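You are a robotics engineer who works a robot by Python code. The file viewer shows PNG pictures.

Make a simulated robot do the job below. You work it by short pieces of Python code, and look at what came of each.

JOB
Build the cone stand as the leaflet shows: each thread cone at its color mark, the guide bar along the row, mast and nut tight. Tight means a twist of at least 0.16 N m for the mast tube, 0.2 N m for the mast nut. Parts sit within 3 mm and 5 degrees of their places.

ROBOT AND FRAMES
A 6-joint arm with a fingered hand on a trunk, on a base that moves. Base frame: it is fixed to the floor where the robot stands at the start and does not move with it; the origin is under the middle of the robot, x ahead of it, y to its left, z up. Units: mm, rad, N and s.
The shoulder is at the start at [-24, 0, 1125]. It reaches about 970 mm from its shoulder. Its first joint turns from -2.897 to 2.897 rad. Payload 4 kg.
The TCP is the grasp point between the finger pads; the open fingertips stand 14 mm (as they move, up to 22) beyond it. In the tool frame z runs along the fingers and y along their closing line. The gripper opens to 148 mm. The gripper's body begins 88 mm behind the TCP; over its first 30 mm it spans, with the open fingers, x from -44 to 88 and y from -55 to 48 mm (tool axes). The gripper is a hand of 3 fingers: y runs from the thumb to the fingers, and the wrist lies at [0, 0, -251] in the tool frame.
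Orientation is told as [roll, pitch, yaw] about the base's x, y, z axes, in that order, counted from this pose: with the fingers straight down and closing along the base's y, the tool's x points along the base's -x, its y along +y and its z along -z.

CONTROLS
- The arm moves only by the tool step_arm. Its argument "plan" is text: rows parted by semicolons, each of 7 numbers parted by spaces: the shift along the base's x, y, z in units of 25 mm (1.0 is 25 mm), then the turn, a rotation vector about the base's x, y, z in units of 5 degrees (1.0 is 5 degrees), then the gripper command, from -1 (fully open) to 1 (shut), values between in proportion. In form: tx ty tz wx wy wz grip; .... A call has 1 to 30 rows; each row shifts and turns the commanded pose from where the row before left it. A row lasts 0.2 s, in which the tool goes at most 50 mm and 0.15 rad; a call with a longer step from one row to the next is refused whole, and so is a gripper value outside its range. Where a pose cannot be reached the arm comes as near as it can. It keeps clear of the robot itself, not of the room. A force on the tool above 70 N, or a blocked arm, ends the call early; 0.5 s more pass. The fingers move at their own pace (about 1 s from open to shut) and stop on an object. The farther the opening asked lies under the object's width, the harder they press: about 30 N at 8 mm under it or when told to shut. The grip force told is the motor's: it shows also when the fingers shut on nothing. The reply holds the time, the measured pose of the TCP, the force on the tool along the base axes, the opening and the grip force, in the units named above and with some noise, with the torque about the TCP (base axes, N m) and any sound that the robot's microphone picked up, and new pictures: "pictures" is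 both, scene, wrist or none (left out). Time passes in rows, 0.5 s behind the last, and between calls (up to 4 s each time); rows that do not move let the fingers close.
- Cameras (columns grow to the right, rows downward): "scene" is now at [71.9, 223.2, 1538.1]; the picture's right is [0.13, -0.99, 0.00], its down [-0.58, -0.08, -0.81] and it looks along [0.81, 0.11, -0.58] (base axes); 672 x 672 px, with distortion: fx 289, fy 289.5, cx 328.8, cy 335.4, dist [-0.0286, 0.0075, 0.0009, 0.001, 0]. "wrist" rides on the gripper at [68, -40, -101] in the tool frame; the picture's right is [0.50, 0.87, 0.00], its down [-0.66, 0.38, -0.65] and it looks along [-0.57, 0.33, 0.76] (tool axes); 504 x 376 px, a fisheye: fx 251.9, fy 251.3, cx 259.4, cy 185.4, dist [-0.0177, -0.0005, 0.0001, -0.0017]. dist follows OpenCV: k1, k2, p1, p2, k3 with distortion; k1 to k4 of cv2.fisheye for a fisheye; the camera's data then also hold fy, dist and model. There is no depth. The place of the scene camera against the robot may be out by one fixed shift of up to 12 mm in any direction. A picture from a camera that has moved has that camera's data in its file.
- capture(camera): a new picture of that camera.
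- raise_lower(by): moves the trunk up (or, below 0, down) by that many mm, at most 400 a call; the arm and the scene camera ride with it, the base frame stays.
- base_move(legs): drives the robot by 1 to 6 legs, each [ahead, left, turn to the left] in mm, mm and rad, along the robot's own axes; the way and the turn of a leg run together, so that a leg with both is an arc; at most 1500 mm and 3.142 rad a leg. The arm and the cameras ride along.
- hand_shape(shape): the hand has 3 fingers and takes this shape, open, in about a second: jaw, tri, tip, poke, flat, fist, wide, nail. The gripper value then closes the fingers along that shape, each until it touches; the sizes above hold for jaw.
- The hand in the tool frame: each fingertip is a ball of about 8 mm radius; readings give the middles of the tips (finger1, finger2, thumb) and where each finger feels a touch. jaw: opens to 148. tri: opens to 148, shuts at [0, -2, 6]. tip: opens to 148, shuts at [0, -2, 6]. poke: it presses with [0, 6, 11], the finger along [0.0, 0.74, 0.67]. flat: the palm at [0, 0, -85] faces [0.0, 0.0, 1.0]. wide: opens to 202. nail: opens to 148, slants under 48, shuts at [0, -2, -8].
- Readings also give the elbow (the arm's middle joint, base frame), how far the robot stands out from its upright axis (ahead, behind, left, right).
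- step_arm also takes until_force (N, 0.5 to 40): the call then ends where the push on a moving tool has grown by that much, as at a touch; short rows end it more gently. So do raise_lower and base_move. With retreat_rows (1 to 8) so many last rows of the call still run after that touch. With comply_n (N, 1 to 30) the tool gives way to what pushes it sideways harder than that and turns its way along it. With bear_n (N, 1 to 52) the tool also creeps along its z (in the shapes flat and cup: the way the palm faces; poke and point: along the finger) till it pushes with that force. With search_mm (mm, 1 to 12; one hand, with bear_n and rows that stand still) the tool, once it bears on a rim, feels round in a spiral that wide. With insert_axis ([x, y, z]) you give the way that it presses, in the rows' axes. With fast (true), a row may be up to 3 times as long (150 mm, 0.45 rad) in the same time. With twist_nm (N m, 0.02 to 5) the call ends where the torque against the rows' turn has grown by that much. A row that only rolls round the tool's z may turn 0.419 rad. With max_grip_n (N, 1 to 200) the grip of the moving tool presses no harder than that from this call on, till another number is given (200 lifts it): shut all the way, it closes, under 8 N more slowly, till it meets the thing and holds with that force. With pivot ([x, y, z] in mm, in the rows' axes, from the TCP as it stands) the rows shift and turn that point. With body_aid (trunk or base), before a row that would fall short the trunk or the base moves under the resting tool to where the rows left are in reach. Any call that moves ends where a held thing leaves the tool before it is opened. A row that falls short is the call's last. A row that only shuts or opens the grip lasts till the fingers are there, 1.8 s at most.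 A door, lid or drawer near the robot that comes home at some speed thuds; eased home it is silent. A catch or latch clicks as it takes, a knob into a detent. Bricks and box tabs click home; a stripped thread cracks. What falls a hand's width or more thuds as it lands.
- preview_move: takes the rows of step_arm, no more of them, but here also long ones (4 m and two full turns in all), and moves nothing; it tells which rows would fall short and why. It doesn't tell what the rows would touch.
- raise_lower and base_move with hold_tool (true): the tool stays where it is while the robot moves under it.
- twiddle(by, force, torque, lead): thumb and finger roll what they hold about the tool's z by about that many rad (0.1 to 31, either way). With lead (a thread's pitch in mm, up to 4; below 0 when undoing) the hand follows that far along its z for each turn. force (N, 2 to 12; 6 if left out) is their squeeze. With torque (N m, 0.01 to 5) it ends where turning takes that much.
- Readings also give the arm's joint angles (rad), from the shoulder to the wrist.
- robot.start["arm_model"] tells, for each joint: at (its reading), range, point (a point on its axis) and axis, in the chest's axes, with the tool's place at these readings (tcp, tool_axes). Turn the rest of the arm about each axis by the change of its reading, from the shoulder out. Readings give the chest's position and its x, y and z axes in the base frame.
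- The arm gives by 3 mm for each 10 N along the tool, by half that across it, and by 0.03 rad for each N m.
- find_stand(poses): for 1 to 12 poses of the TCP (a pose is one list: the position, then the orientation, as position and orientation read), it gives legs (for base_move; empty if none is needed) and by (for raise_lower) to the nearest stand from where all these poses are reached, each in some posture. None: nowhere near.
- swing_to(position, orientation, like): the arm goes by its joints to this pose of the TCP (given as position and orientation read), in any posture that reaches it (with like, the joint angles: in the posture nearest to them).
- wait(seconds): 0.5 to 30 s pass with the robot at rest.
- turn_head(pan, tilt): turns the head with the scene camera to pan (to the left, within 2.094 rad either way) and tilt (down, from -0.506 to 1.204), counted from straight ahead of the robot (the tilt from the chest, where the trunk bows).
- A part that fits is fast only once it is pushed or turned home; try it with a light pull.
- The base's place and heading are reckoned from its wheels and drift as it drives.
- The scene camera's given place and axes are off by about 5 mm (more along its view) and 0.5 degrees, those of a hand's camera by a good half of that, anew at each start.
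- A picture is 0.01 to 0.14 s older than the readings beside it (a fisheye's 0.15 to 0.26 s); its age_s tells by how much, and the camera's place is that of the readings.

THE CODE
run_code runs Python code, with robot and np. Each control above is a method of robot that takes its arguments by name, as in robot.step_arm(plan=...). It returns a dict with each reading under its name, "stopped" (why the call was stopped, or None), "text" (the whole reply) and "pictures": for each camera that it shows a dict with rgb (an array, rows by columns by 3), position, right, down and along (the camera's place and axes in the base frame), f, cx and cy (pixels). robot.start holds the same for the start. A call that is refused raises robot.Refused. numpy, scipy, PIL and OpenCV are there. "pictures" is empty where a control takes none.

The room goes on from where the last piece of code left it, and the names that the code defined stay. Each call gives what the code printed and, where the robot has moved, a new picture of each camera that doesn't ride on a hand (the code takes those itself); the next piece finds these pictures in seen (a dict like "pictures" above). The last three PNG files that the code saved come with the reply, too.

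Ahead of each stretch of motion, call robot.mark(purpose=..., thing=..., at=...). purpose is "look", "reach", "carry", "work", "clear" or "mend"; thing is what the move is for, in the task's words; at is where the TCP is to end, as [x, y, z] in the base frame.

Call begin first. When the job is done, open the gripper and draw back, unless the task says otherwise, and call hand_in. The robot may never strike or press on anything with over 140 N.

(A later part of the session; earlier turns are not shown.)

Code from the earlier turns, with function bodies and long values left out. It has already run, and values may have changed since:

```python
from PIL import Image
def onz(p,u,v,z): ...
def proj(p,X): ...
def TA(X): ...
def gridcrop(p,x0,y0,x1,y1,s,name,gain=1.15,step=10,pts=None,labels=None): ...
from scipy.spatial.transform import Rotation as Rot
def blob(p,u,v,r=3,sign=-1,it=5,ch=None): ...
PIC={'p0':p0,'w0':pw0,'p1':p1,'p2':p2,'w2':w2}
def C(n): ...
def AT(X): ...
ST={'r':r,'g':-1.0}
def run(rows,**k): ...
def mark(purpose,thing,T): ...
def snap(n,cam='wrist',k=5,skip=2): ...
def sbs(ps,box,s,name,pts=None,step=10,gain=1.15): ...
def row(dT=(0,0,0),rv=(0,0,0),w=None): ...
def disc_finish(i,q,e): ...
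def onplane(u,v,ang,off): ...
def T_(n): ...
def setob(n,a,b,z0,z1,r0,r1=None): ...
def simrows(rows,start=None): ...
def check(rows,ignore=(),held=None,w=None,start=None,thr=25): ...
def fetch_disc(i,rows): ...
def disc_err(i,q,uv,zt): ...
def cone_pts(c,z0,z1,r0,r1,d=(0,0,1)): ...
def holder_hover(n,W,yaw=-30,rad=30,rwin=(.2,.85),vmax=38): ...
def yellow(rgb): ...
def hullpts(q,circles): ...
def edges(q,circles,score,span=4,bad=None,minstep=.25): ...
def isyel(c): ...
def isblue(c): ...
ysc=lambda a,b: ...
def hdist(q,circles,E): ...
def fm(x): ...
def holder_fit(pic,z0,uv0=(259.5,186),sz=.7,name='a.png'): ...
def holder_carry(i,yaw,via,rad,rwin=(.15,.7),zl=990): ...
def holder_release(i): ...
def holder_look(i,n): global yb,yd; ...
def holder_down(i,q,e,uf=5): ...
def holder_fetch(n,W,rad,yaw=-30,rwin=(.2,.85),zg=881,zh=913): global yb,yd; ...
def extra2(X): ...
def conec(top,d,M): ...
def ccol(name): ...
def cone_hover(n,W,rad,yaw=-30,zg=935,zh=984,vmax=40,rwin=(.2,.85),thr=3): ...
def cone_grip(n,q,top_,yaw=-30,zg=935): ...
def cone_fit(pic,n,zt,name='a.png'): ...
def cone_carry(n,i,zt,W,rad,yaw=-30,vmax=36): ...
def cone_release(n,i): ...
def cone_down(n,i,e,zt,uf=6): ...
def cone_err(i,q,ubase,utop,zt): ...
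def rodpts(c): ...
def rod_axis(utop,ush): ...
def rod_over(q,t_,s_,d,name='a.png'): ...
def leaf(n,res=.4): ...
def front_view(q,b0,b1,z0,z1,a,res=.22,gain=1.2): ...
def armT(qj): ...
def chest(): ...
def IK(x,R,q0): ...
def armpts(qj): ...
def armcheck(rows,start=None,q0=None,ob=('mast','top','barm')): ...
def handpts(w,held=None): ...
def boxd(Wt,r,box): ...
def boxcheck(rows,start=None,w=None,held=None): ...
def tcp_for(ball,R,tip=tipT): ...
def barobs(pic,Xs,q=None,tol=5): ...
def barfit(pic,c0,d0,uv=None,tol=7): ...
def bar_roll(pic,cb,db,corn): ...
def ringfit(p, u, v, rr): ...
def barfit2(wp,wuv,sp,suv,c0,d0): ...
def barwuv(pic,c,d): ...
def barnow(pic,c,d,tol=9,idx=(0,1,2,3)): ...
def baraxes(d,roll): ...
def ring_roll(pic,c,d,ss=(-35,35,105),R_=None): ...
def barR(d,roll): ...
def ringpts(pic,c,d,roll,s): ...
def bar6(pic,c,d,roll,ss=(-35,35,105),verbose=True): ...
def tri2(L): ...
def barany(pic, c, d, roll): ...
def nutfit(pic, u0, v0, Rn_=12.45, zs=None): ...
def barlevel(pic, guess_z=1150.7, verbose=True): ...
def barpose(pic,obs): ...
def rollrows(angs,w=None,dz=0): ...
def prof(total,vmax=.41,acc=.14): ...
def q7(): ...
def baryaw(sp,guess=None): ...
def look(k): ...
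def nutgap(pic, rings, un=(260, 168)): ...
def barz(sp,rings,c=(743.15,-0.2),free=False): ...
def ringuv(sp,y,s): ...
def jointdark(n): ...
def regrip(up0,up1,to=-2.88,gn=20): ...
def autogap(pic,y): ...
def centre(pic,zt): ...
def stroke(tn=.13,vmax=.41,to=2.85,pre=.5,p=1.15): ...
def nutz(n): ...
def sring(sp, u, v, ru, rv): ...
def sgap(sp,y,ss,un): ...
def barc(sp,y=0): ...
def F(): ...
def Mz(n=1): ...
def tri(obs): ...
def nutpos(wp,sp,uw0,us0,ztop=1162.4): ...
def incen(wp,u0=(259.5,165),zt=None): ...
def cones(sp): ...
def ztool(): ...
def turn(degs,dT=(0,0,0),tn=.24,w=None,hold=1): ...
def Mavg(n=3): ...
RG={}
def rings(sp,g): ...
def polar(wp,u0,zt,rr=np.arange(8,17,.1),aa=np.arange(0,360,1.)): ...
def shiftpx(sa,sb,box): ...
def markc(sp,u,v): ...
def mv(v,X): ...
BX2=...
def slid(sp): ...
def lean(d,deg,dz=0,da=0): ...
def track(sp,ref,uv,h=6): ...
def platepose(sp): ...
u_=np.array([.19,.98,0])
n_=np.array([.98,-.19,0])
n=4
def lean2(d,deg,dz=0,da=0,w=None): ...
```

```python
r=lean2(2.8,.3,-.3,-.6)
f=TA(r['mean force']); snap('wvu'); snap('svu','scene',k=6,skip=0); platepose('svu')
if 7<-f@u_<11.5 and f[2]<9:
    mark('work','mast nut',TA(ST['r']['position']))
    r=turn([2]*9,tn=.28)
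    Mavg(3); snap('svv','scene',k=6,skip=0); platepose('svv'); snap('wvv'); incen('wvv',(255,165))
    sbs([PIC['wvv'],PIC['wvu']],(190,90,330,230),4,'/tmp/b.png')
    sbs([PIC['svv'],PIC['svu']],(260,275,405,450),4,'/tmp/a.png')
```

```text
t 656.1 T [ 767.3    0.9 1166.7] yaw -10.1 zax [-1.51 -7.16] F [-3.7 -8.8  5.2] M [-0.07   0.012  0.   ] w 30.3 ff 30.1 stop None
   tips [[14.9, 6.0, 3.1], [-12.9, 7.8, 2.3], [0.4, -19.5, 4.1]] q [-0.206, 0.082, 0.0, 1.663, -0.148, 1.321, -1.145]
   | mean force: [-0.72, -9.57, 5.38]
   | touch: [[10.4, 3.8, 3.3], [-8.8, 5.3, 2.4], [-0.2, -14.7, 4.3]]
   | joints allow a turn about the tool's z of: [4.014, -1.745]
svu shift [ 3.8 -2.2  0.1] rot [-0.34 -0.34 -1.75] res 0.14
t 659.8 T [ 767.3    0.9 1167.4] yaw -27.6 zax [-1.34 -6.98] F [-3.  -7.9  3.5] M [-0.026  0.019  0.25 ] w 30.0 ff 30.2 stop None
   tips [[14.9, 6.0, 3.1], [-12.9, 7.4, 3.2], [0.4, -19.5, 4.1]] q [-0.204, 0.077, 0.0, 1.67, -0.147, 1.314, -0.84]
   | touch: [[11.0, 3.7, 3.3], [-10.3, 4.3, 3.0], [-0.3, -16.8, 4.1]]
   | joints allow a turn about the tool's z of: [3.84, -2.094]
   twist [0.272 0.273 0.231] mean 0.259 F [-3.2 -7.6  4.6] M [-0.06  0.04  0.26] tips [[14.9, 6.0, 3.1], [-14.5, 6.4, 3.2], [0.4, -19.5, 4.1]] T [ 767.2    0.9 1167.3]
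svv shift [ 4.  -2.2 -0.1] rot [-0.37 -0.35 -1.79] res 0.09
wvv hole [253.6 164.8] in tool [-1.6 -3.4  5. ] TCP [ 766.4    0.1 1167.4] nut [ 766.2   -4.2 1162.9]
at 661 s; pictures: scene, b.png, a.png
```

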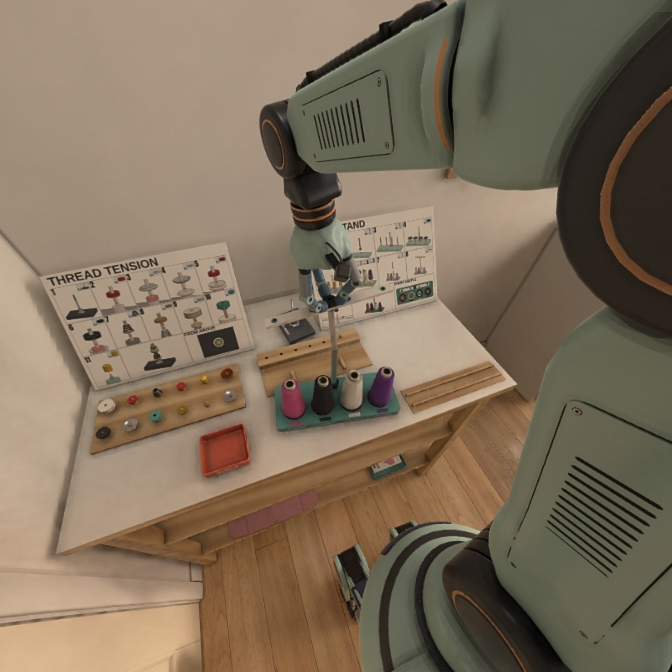

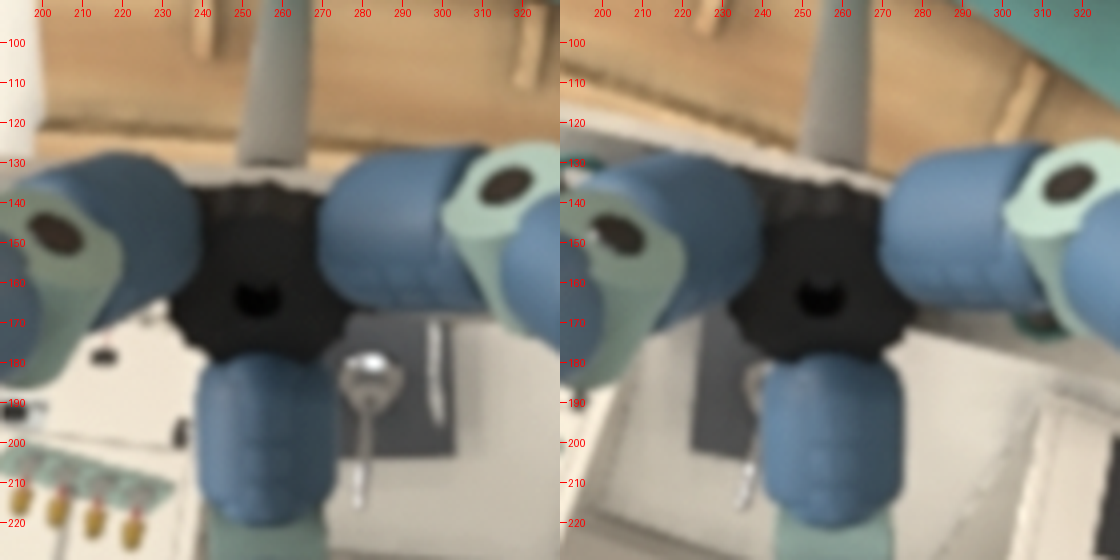

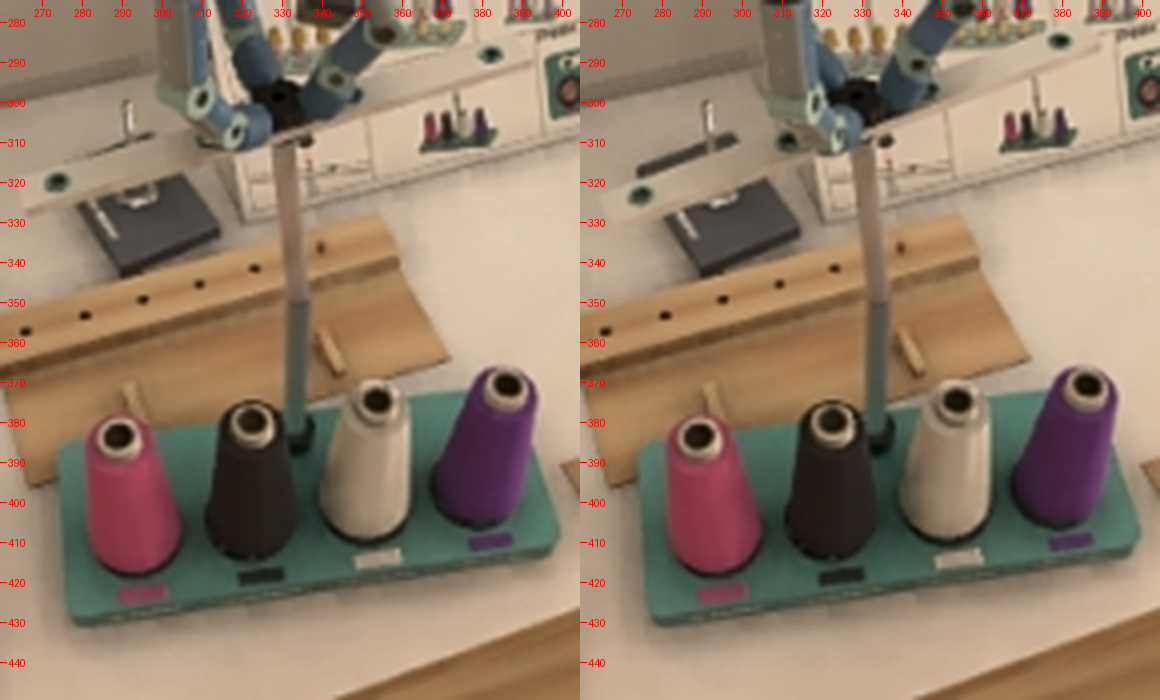

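```python
r=turn([2]*5,dT=u_*1.1-n_*.7,tn=.07)
Mavg(3); snap('svw','scene',k=6,skip=0); platepose('svw'); snap('wvw'); incen('wvw',(254,165))
rings('svv',[(274,320),(382,288)]); rings('svw',RG['svv'])
sbs([PIC['wvw'],PIC['wvv']],(190,90,330,230),4,'/tmp/b.png')
```

```text
t 663.2 T [ 766.9    0.6 1166.9] yaw -37.4 zax [-1.44 -6.95] F [ -2.4 -10.1   5.2] M [-0.042  0.034  0.3  ] w 30.6 ff 30.3 stop None
   tips [[14.9, 6.0, 3.1], [-14.5, 6.4, 3.2], [0.4, -19.5, 4.1]] q [-0.208, 0.079, 0.0, 1.669, -0.15, 1.318, -0.667]
   | touch: [[9.7, 4.1, 2.8], [-9.2, 3.1, 3.6], [0.2, -16.0, 3.2]]
   | joints allow a turn about the tool's z of: [3.665, -2.269]
   twist [0.302 0.307 0.26 ] mean 0.29 F [-3.6 -9.6  4.7] M [-0.04  0.02  0.29] tips [[14.9, 6.0, 3.1], [-14.5, 6.4, 3.2], [0.4, -19.5, 4.1]] T [ 766.8    0.6 1166.9]
svw shift [ 4.1 -2.1 -0.4] rot [-0.46 -0.35 -1.8 ] res 0.13
wvw hole [252.9 165.1] in tool [-2.4 -3.3  5.8] TCP [ 766.6    1.9 1168.2] nut [ 766.4   -2.9 1163. ]
svv rings px [[273.93, 320.0], [382.38, 288.18]]
svw rings px [[273.09, 318.38], [383.33, 289.77]]
at 665 s; pictures: scene, b.png
```

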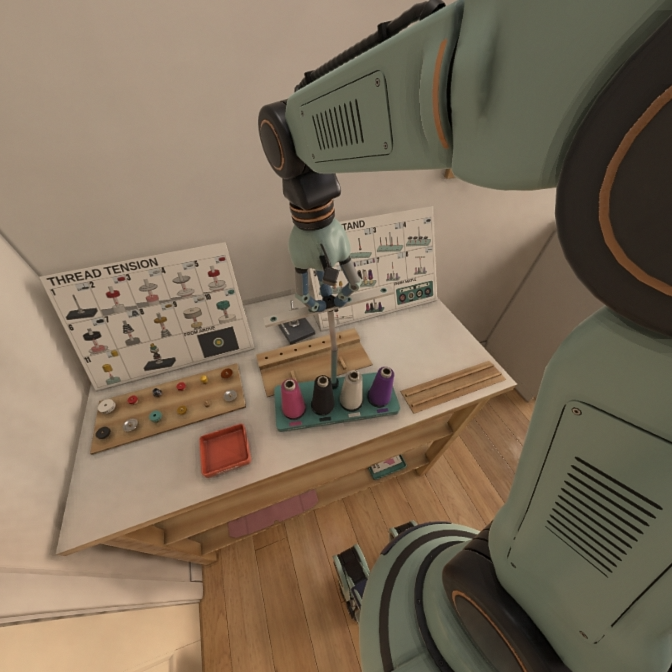

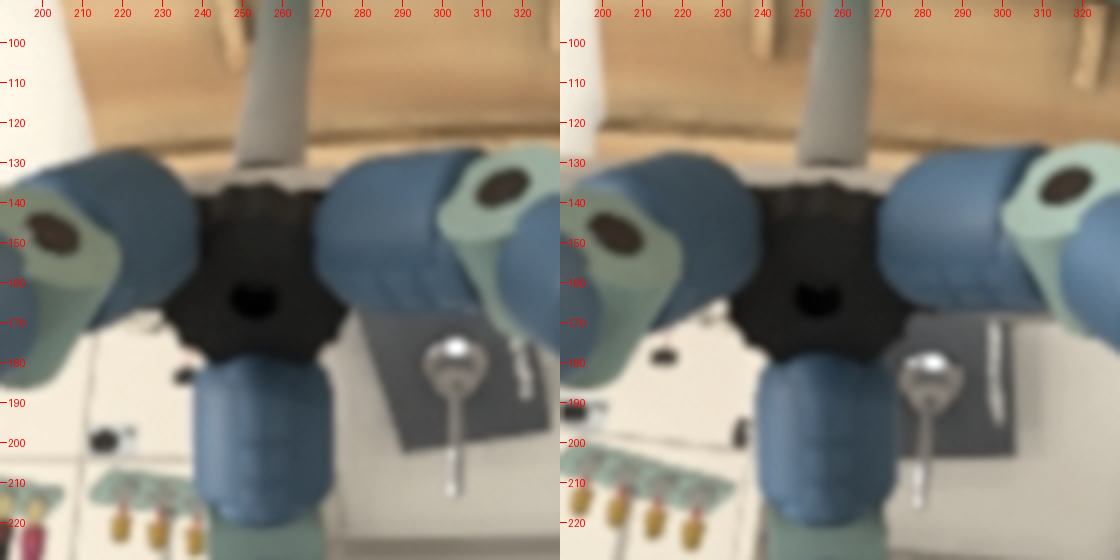

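```python
mark('work','guide bar (bring the mast upright)',[765,-18.3,1168.5])
z=ztool(); tilt=np.array([-np.degrees(z[1]),np.degrees(z[0]),0])
fr=np.array([.1,.17,.23,.23,.17,.1]); dz=[.9,.7,.4,.2,0,0]
rows=[row(np.array([-2.0,-20.0,0])*f+[0,0,h],rv=tilt*f) for f,h in zip(fr,dz)]+[row(),row()]
r=run(rows)
Mavg(1); snap('svx','scene',k=8,skip=0); platepose('svx'); snap('wvx'); incen('wvx',(257,165))
sbs([PIC['svx'],PIC['sve']],(260,275,405,450),4,'/tmp/a.png')
Image.fromarray(PIC['wvx']['rgb'].astype(np.uint8)).resize((1260,940)).save('/tmp/b.png')
```

```text
t 666.8 T [ 765.2  -15.8 1169.1] yaw -38.1 zax [0.34 0.24] F [-1.1  0.6 -0.5] M [ 0.034  0.042 -0.02 ] w 29.1 ff 22.6 stop None
   tips [[19.8, 3.9, 4.6], [-11.9, 11.4, 2.5], [0.6, -16.0, 1.8]] q [-0.089, 0.035, 0.0, 1.716, -0.009, 1.255, -0.813]
   | mean force: [-0.03, 0.32, -0.04]
   | touch: [[15.4, 3.5, 4.8], [-8.2, 7.7, 2.9], [1.0, -11.5, 2.5]]
   | joints allow a turn about the tool's z of: [3.665, -2.094]
   twist [0.06] mean 0.06 F [-0.3  0.3  0.2] M [0.11 0.04 0.06] tips [[20.0, 5.8, 4.7], [-12.9, 8.8, 3.6], [0.6, -16.0, 1.8]] T [ 765.3  -15.6 1169. ]
svx shift [ 4.2 -2.4 -0.8] rot [-0.    0.09 -1.76] res 0.11
wvx hole [264.2 164.9] in tool [0.4 1.9 6.3] TCP [ 766.5  -14.4 1168.7] nut [ 767.4  -12.6 1162.4]
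at 667 s; pictures: scene, a.png, b.png
```

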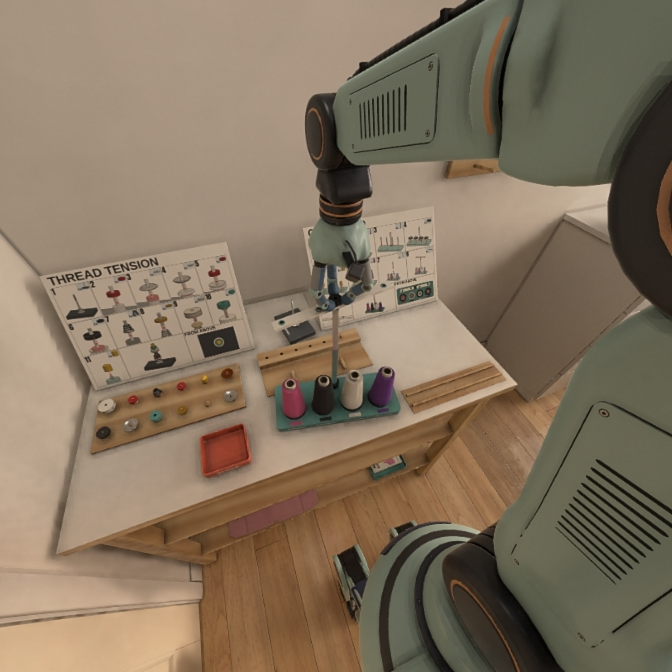

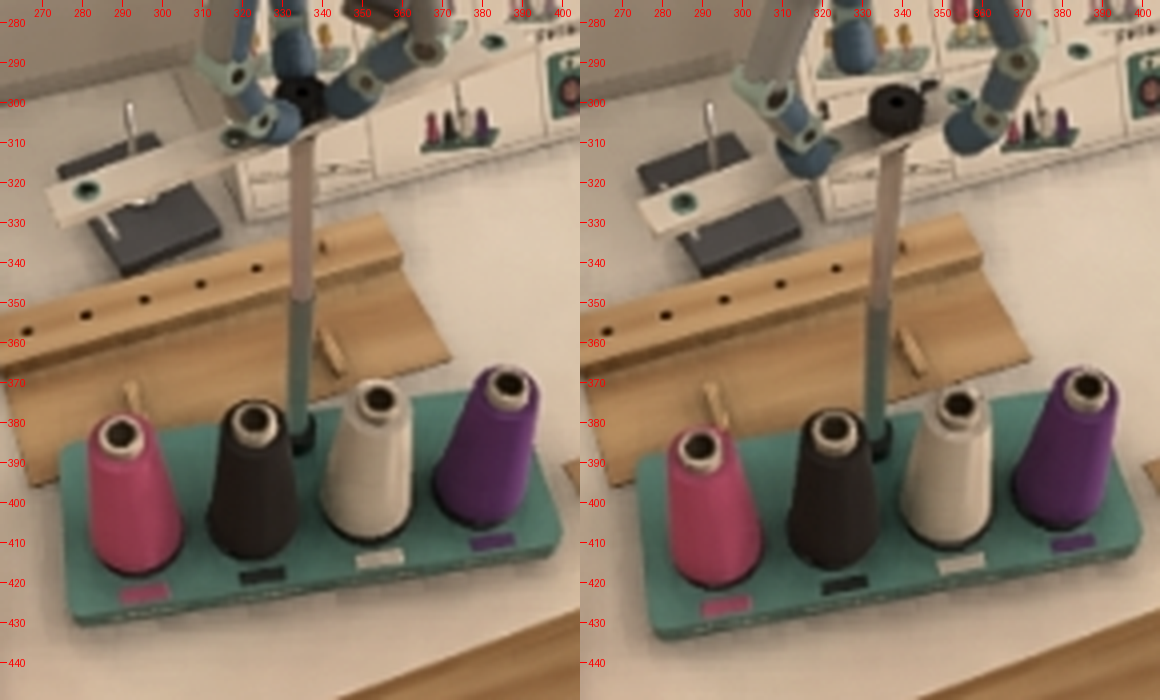

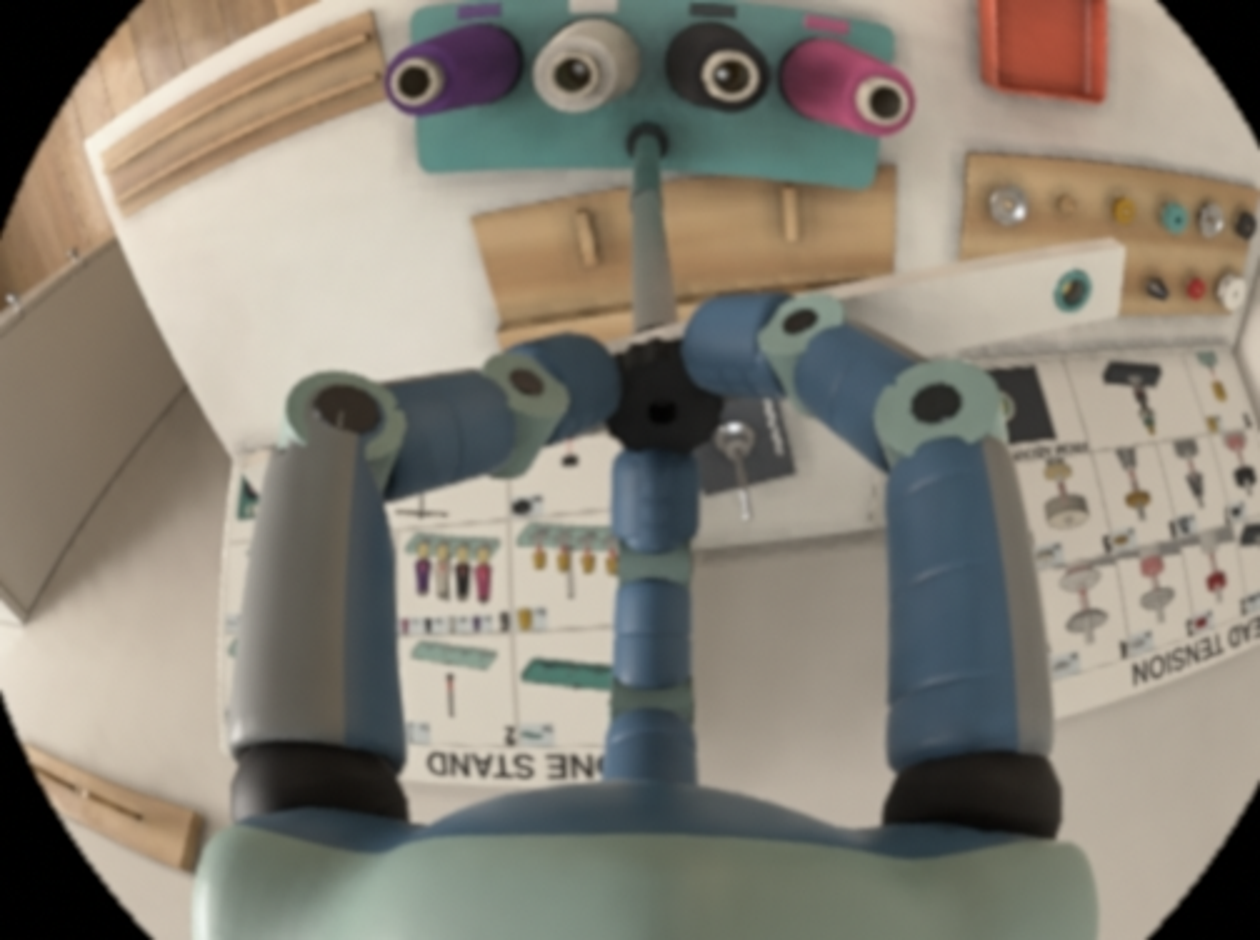

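```python
r=run([row(w=14)]*4,max_grip_n=10)
F(); snap('svy','scene',k=8,skip=0); snap('wvy'); incen('wvy',(261,165))
def barnow2(sp,g,zr=1150.3):
    out=[TA(onz(C(sp),*blob(PIC[sp],*blob(PIC[sp],*u,4),3.2),zr)) for u in g]; d=out[0]-out[1]
    print(sp,'ends',np.round(out,1)[:,:2].tolist(),'len',np.linalg.norm(d).round(1),'az',np.degrees(np.arctan2(d[1],d[0])).round(1),'mid',((out[0]+out[1])/2).round(1)); return out
barnow2('sne',[(274,327),(385,299.5)]); barnow2('svx',[(281,322),(383,285)])
sbs([PIC['svy'],PIC['svx']],(260,275,405,450),4,'/tmp/a.png')
Image.fromarray(PIC['wvy']['rgb'].astype(np.uint8)).resize((1260,940)).save('/tmp/b.png')
```

```text
t 668.3 T [ 765.3  -15.7 1169.5] yaw -38.1 zax [0.22 0.19] F [0.2 0.2 0.3] M [ 0.013  0.006 -0.02 ] w 29.6 ff 7.8 stop None
   tips [[17.1, 10.2, 4.4], [-15.8, 8.5, 4.1], [-0.5, -18.2, 2.2]] q [-0.089, 0.033, 0.0, 1.716, -0.01, 1.255, -0.813]
   | mean force: [-0.36, 0.15, 0.71]
   | touch: [[11.9, 7.4, 5.0], [-11.7, 5.8, 4.5], [-0.4, -10.9, 3.3]]
   | joints allow a turn about the tool's z of: [3.665, -2.094]
   t 668.8 T [ 765.2  -15.8 1169.5] meanF [-0.1  0.2  0.6] M [ 0.013  0.006 -0.01 ] []
wvy hole [261.1 167.8] in tool [-2.4  1.6  6.7] TCP [ 766.4  -14.5 1169.1] nut [ 769.3  -14.7 1162.4]
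sne ends [[743.1, 103.9], [743.2, -104.3]] len 208.2 az 90.0 mid [ 743.1   -0.2 1150.3]
svx ends [[750.9, 89.7], [783.6, -121.2]] len 213.4 az 98.8 mid [ 767.3  -15.7 1150.3]
at 669 s; pictures: scene, a.png, b.png
```

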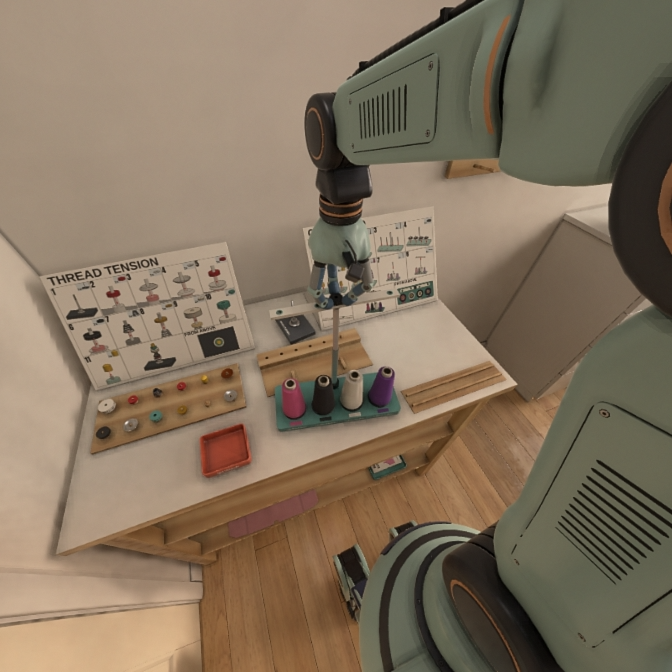

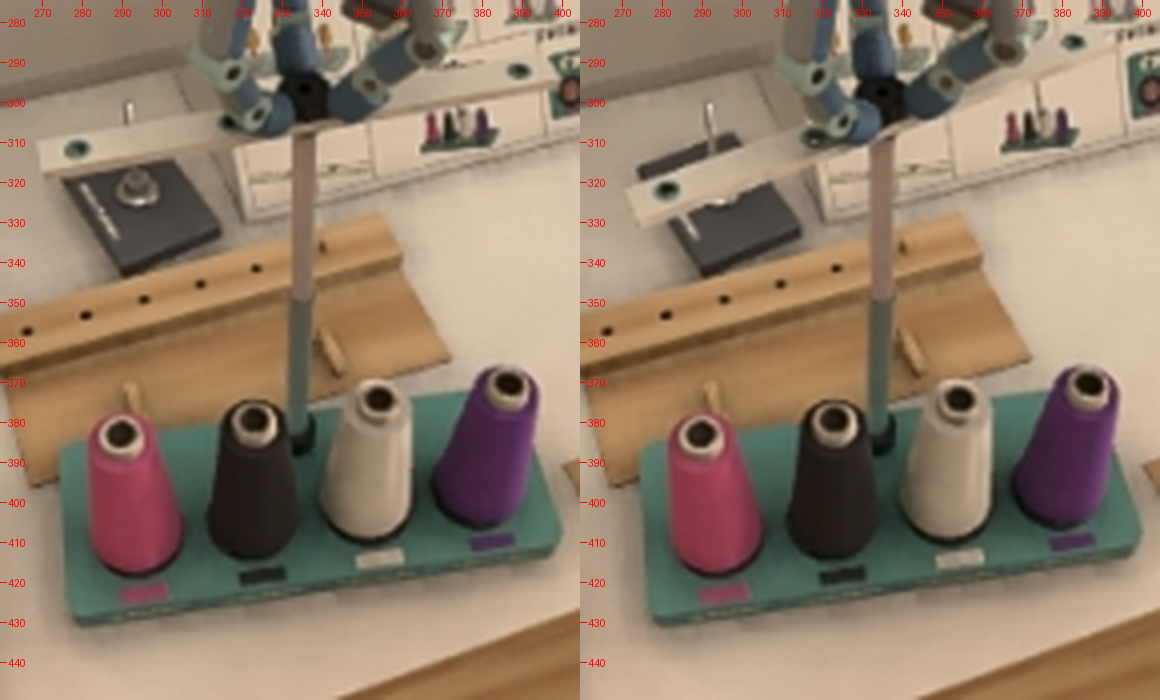

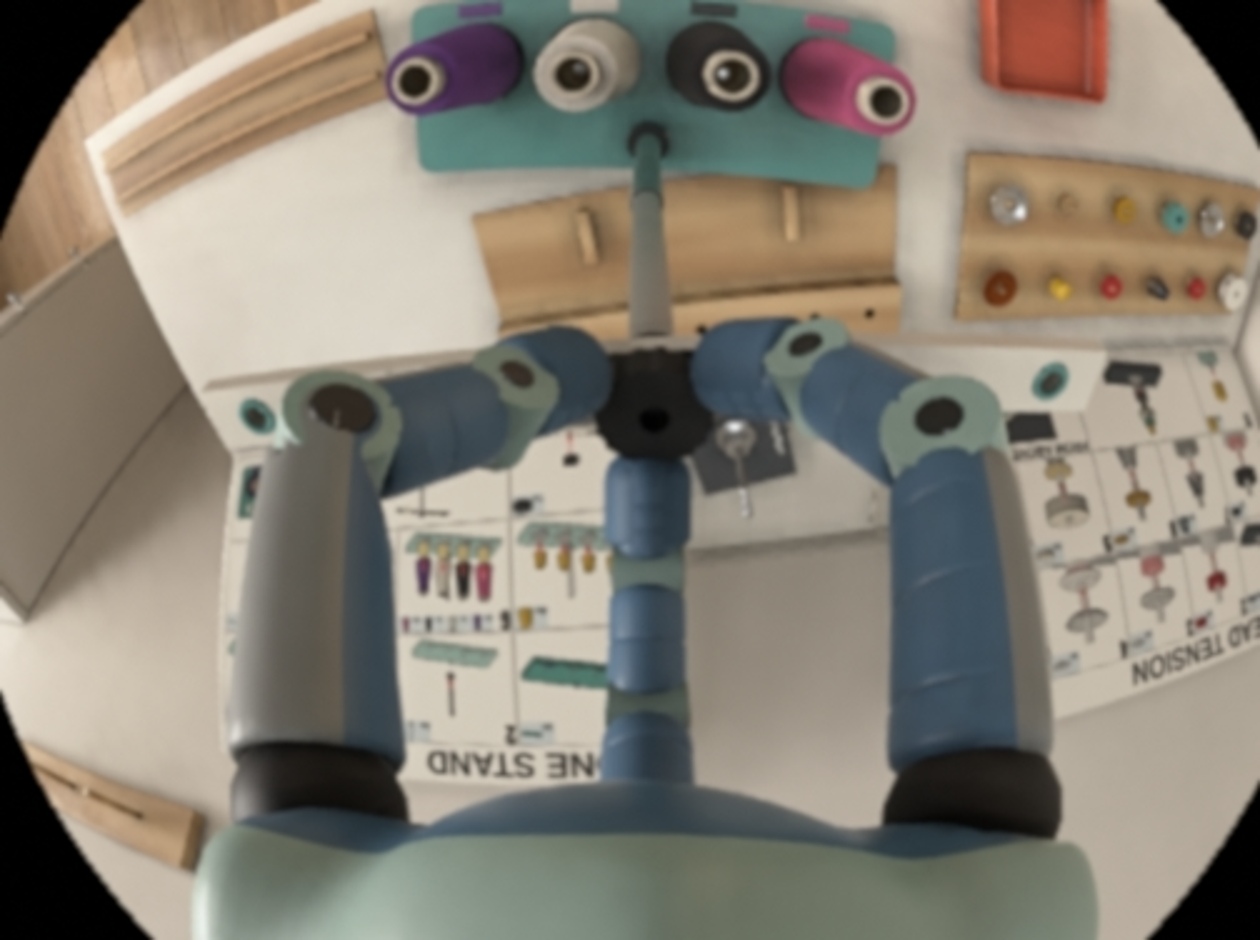

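```python
def darkc(p,u,v,r): return blob(p,*blob(p,u,v,r),r)
W_={'pink':darkc(PIC['wvy'],354,40.5,6),'purple':darkc(PIC['wvy'],166,32,6),'black':(293,30.3),'white':(229.5,29.5),'nut':darkc(PIC['wvy'],261.3,167.8,6),'r+':ringfit(PIC['wvy'],420,152,8),'r-':ringfit(PIC['wvy'],103,166.5,8)}
S_={'pink':darkc(PIC['svy'],290,383,3.5),'black':darkc(PIC['svy'],323,380,3.5),'white':darkc(PIC['svy'],354,374,3.5),'purple':darkc(PIC['svy'],386.5,370.5,3.5),'nut':darkc(PIC['svy'],335.5,296.7,1.8),'r+':darkc(PIC['svy'],278.7,311.5,3.2),'r-':darkc(PIC['svy'],389,292,3.2)}
for k in S_: print(k,np.round(W_[k],1),np.round(S_[k],1),*[np.round(x,2) for x in tri([(C('svy'),S_[k]),(C('wvy'),W_[k])])])
barnow2('svy',[(278.7,311.5),(389,292)])
# expected places from the plate's move since the undisturbed picture
vy=platepose('svy')
def T1(X): 
    c=np.array([710,0,868.6]); v=np.r_[19.5,-10.1,-.4,np.radians([.15,-.57,-9.12])]; return (X-c)@Rot.from_rotvec(v[3:]).as_matrix().T+c+v[:3]
def T2(X,v): 
    c=np.array([728,-10,868.6]); return (X-c)@Rot.from_rotvec(v[3:]).as_matrix().T+c+v[:3]
for nm,X in [('bar mid',[743.15,-.2,1150.3]),('r+',[743.1,103.9,1150.3]),('r-',[743.2,-104.3,1150.3]),('joint',[743.6,1.4,1015.3]),('nut',[743.6,-.5,1162.6])]:
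    P_=T2(T1(np.array(X)),vy); print(nm,P_.round(1),'px',proj(C('svy'),AT(P_))[0].round(2),'on 1150.3:',TA(onz(C('svy'),*proj(C('svy'),AT(P_))[0],1150.3)).round(1))
gridcrop(PIC['wvy'],225,35,295,190,7,'/tmp/a.png')
sbs([PIC['svy'],PIC['sne']],(315,285,355,400),8,'/tmp/b.png')
```

```text
pink [353.6  40. ] [289.9 383.1] [732.53  95.26 987.12] [[-0.19 -0.1 ]
 [-0.31 -0.25]]
black [293.   30.3] [323.3 379.5] [718.7   26.64 986.05] [[-0.44 -0.12]
 [-0.82 -0.39]]
white [229.5  29.5] [354.4 374.4] [708.79 -40.89 985.35] [[-0.42  0.01]
 [-0.81 -0.13]]
purple [165.6  32.1] [386.8 370.6] [ 694.29 -111.9   985.25] [[-0.17  0.06]
 [-0.35  0.06]]
nut [261.1 167.8] [335.7 296.7] [ 766.84  -14.93 1164.76] [[-0.35 -0.25]
 [-1.06 -1.01]]
r+ [419.7 152.1] [279.1 311.7] [ 775.84   87.72 1151.99] [[-0.15 -0.28]
 [-0.3  -0.79]]
r- [102.6 166.3] [389.4 292.2] [ 759.81 -122.45 1150.72] [[ 0.02 -0.04]
 [ 0.07 -0.11]]
svy ends [[776.9, 87.4], [760.1, -122.7]] len 210.7 az 85.4 mid [ 768.5  -17.6 1150.3]
svy shift [ 4.4 -2.5 -1.2] rot [-0.02  0.13 -1.77] res 0.1
bar mid [ 764.1  -19.5 1149. ] px [337.92 303.4 ] on 1150.3: [ 762.8  -18.9 1150.3]
r+ [ 783.8   82.8 1149.2] px [280.79 309.  ] on 1150.3: [ 782.6   82.9 1150.3]
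r- [ 744.5 -121.7 1148.7] px [392.65 298.11] on 1150.3: [ 743.  -120.5 1150.3]
joint [ 766.   -17.8 1014. ] px [335.   349.24] on 1150.3: [ 664.2   23.6 1150.3]
nut [ 764.4  -19.8 1161.3] px [338.28 298.15] on 1150.3: [ 776.1  -24.7 1150.3]
at 669 s; pictures: a.png, b.png
```

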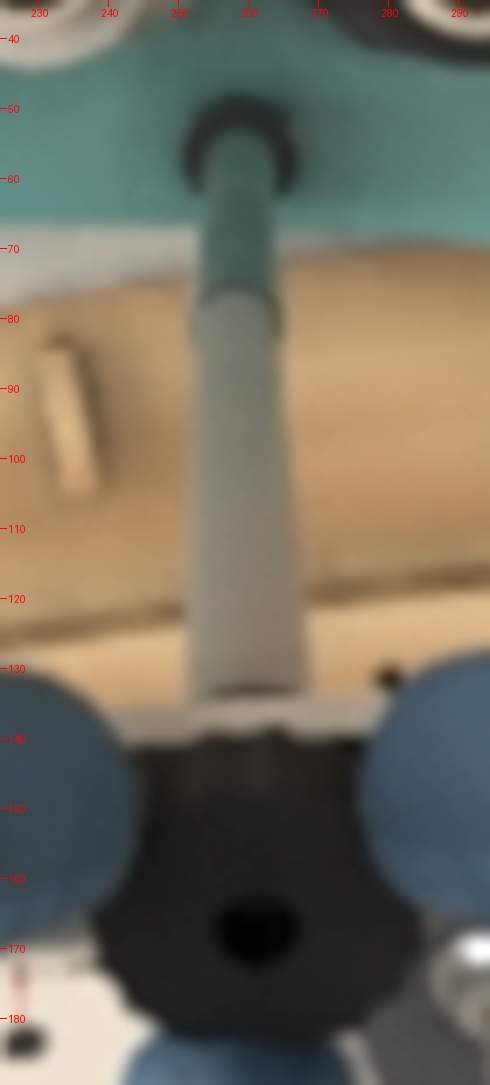

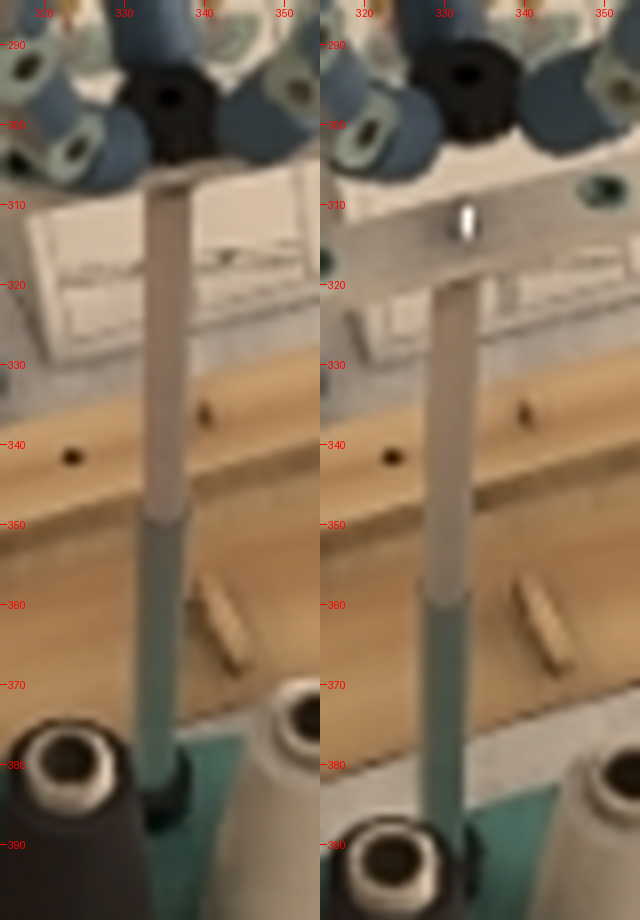

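```python
mark('work','guide bar (set it along the row)',[762,-18,1168])
r=run([row([-1.1,-.75,-1.0],rv=(0,0,-2.1))]*3+[row()]*2)
F(); snap('svz','scene',k=8,skip=0); snap('wvz'); incen('wvz',(261,167))
barnow2('svz',[(278.7,308),(391,296)]); print('nut px',darkc(PIC['svz'],337,298,1.8))
sbs([PIC['svz'],PIC['svy']],(260,275,405,450),4,'/tmp/a.png')
Image.fromarray(PIC['wvz']['rgb'].astype(np.uint8)).resize((1260,940)).save('/tmp/b.png')
```

```text
t 670.3 T [ 762.2  -17.5 1167.2] yaw -44.3 zax [0.44 0.13] F [ 0.2 -0.1  5. ] M [ 0.022 -0.028  0.04 ] w 29.5 ff 9.9 stop None
   tips [[15.7, 8.0, 4.4], [-16.4, 10.3, 4.9], [-0.3, -17.7, 3.8]] q [-0.084, 0.024, 0.0, 1.731, -0.009, 1.246, -0.709]
   | mean force: [-0.11, 0.13, 3.8]
   | touch: [[11.6, 6.8, 4.7], [-10.6, 6.8, 4.0], [0.5, -12.3, 4.3]]
   | joints allow a turn about the tool's z of: [3.665, -2.269]
   t 670.9 T [ 762.2  -17.5 1167.1] meanF [-0.3 -0.5  4. ] M [0.028 0.022 0.03 ] []
wvz hole [260.5 169. ] in tool [-3.   1.6  6.3] TCP [ 763.7  -18.7 1168.7] nut [ 767.   -19.6 1162.4]
svz ends [[784.4, 83.4], [747.1, -122.9]] len 209.6 az 79.7 mid [ 765.7  -19.8 1150.3]
nut px (337.83632422717665, 297.41445787428614)
at 671 s; pictures: scene, a.png, b.png
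```

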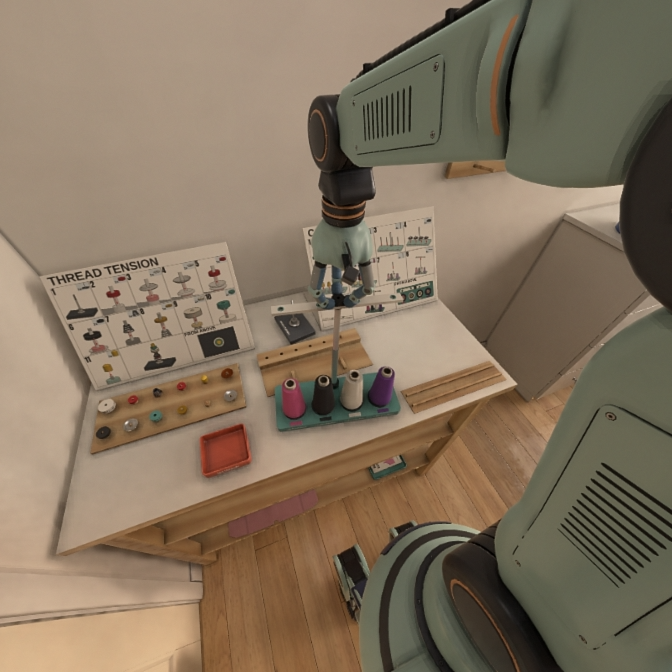

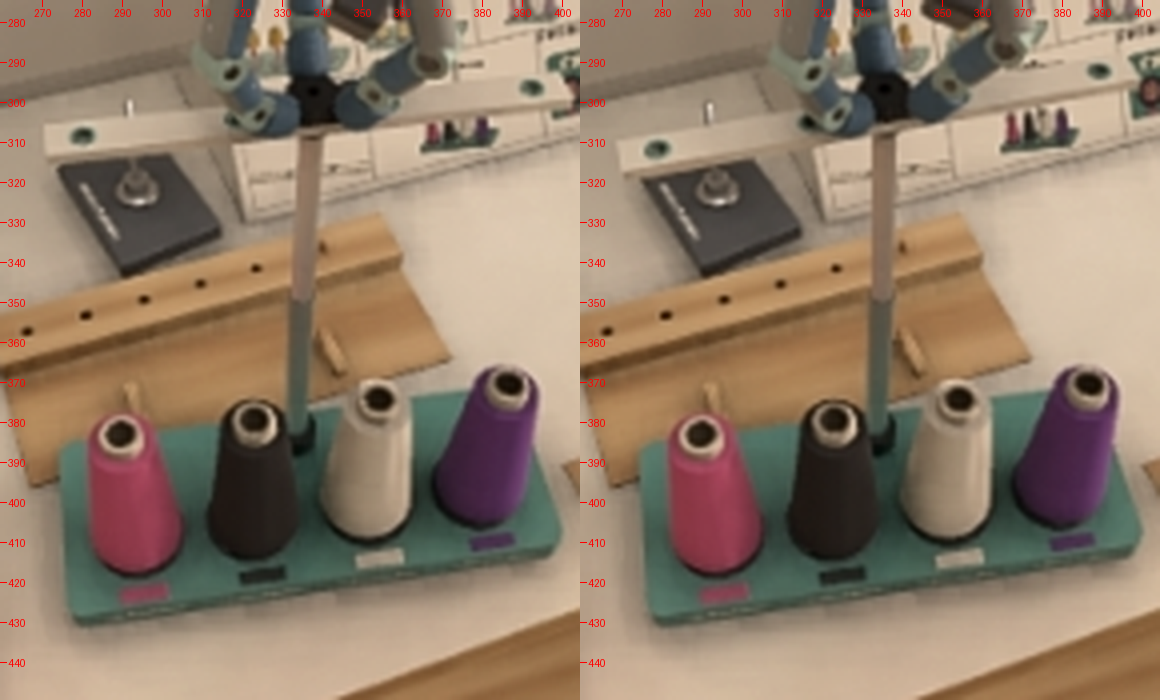

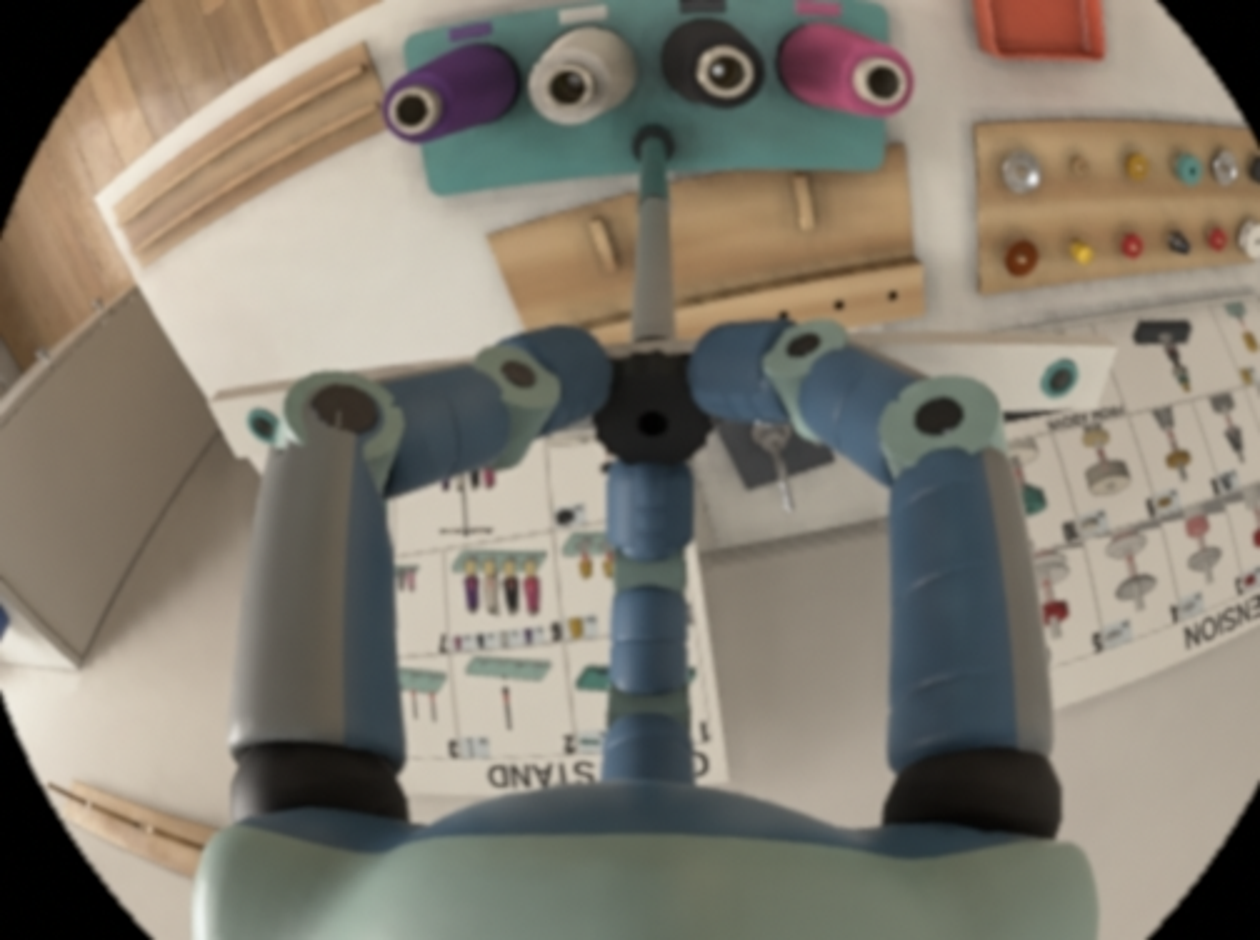

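```python
mark('work','upper rod (press it home)',[762,-18,1165.5])
r=run([row([0,0,-1.4])]*3+[row()]*2)
F(); snap('sxa','scene',k=8,skip=0); snap('wxa'); incen('wxa',(261,169))
barnow2('sxa',[(279.7,308),(392,296.5)]); print('nut px',darkc(PIC['sxa'],337.8,297.5,1.8), shiftpx('sxa','svz',BX2['rackL']),shiftpx('sxa','svz',BX2['pinktop']))
sbs([PIC['sxa'],PIC['svz'],PIC['sne']],(315,285,355,400),8,'/tmp/b.png')
sbs([PIC['wxa'],PIC['wvz']],(225,35,295,190),6,'/tmp/a.png')
```

```text
t 672.0 T [ 762.2  -18.2 1164.8] yaw -44.4 zax [0.52 0.21] F [-0.2 -0.4 11.1] M [0.04  0.061 0.02 ] w 31.4 ff 10.1 stop None
   tips [[15.1, 8.2, 3.2], [-16.4, 10.3, 4.9], [0.0, -18.4, 2.5]] q [-0.084, 0.024, 0.0, 1.738, -0.009, 1.239, -0.709]
   | mean force: [-0.05, -0.07, 11.16]
   | touch: [[9.9, 7.3, 4.9], [-11.0, 6.3, 3.7], [-0.4, -14.4, 6.4]]
   | joints allow a turn about the tool's z of: [3.665, -2.269]
   t 672.6 T [ 762.2  -18.2 1164.8] meanF [-0.3  0.4 10.8] M [-0.019  0.038  0.01 ] []
wxa hole [258.6 171.8] in tool [-2.5  0.2  2.3] TCP [ 763.1  -17.7 1164.7] nut [ 765.   -19.3 1162.4]
sxa ends [[786.5, 81.7], [742.8, -122.6]] len 209.0 az 77.9 mid [ 764.6  -20.4 1150.3]
nut px (338.3288392422581, 297.54794354447733) [-0.01 -0.04] [-0.09 -0.09]
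at 673 s; pictures: scene, b.png, a.png
```

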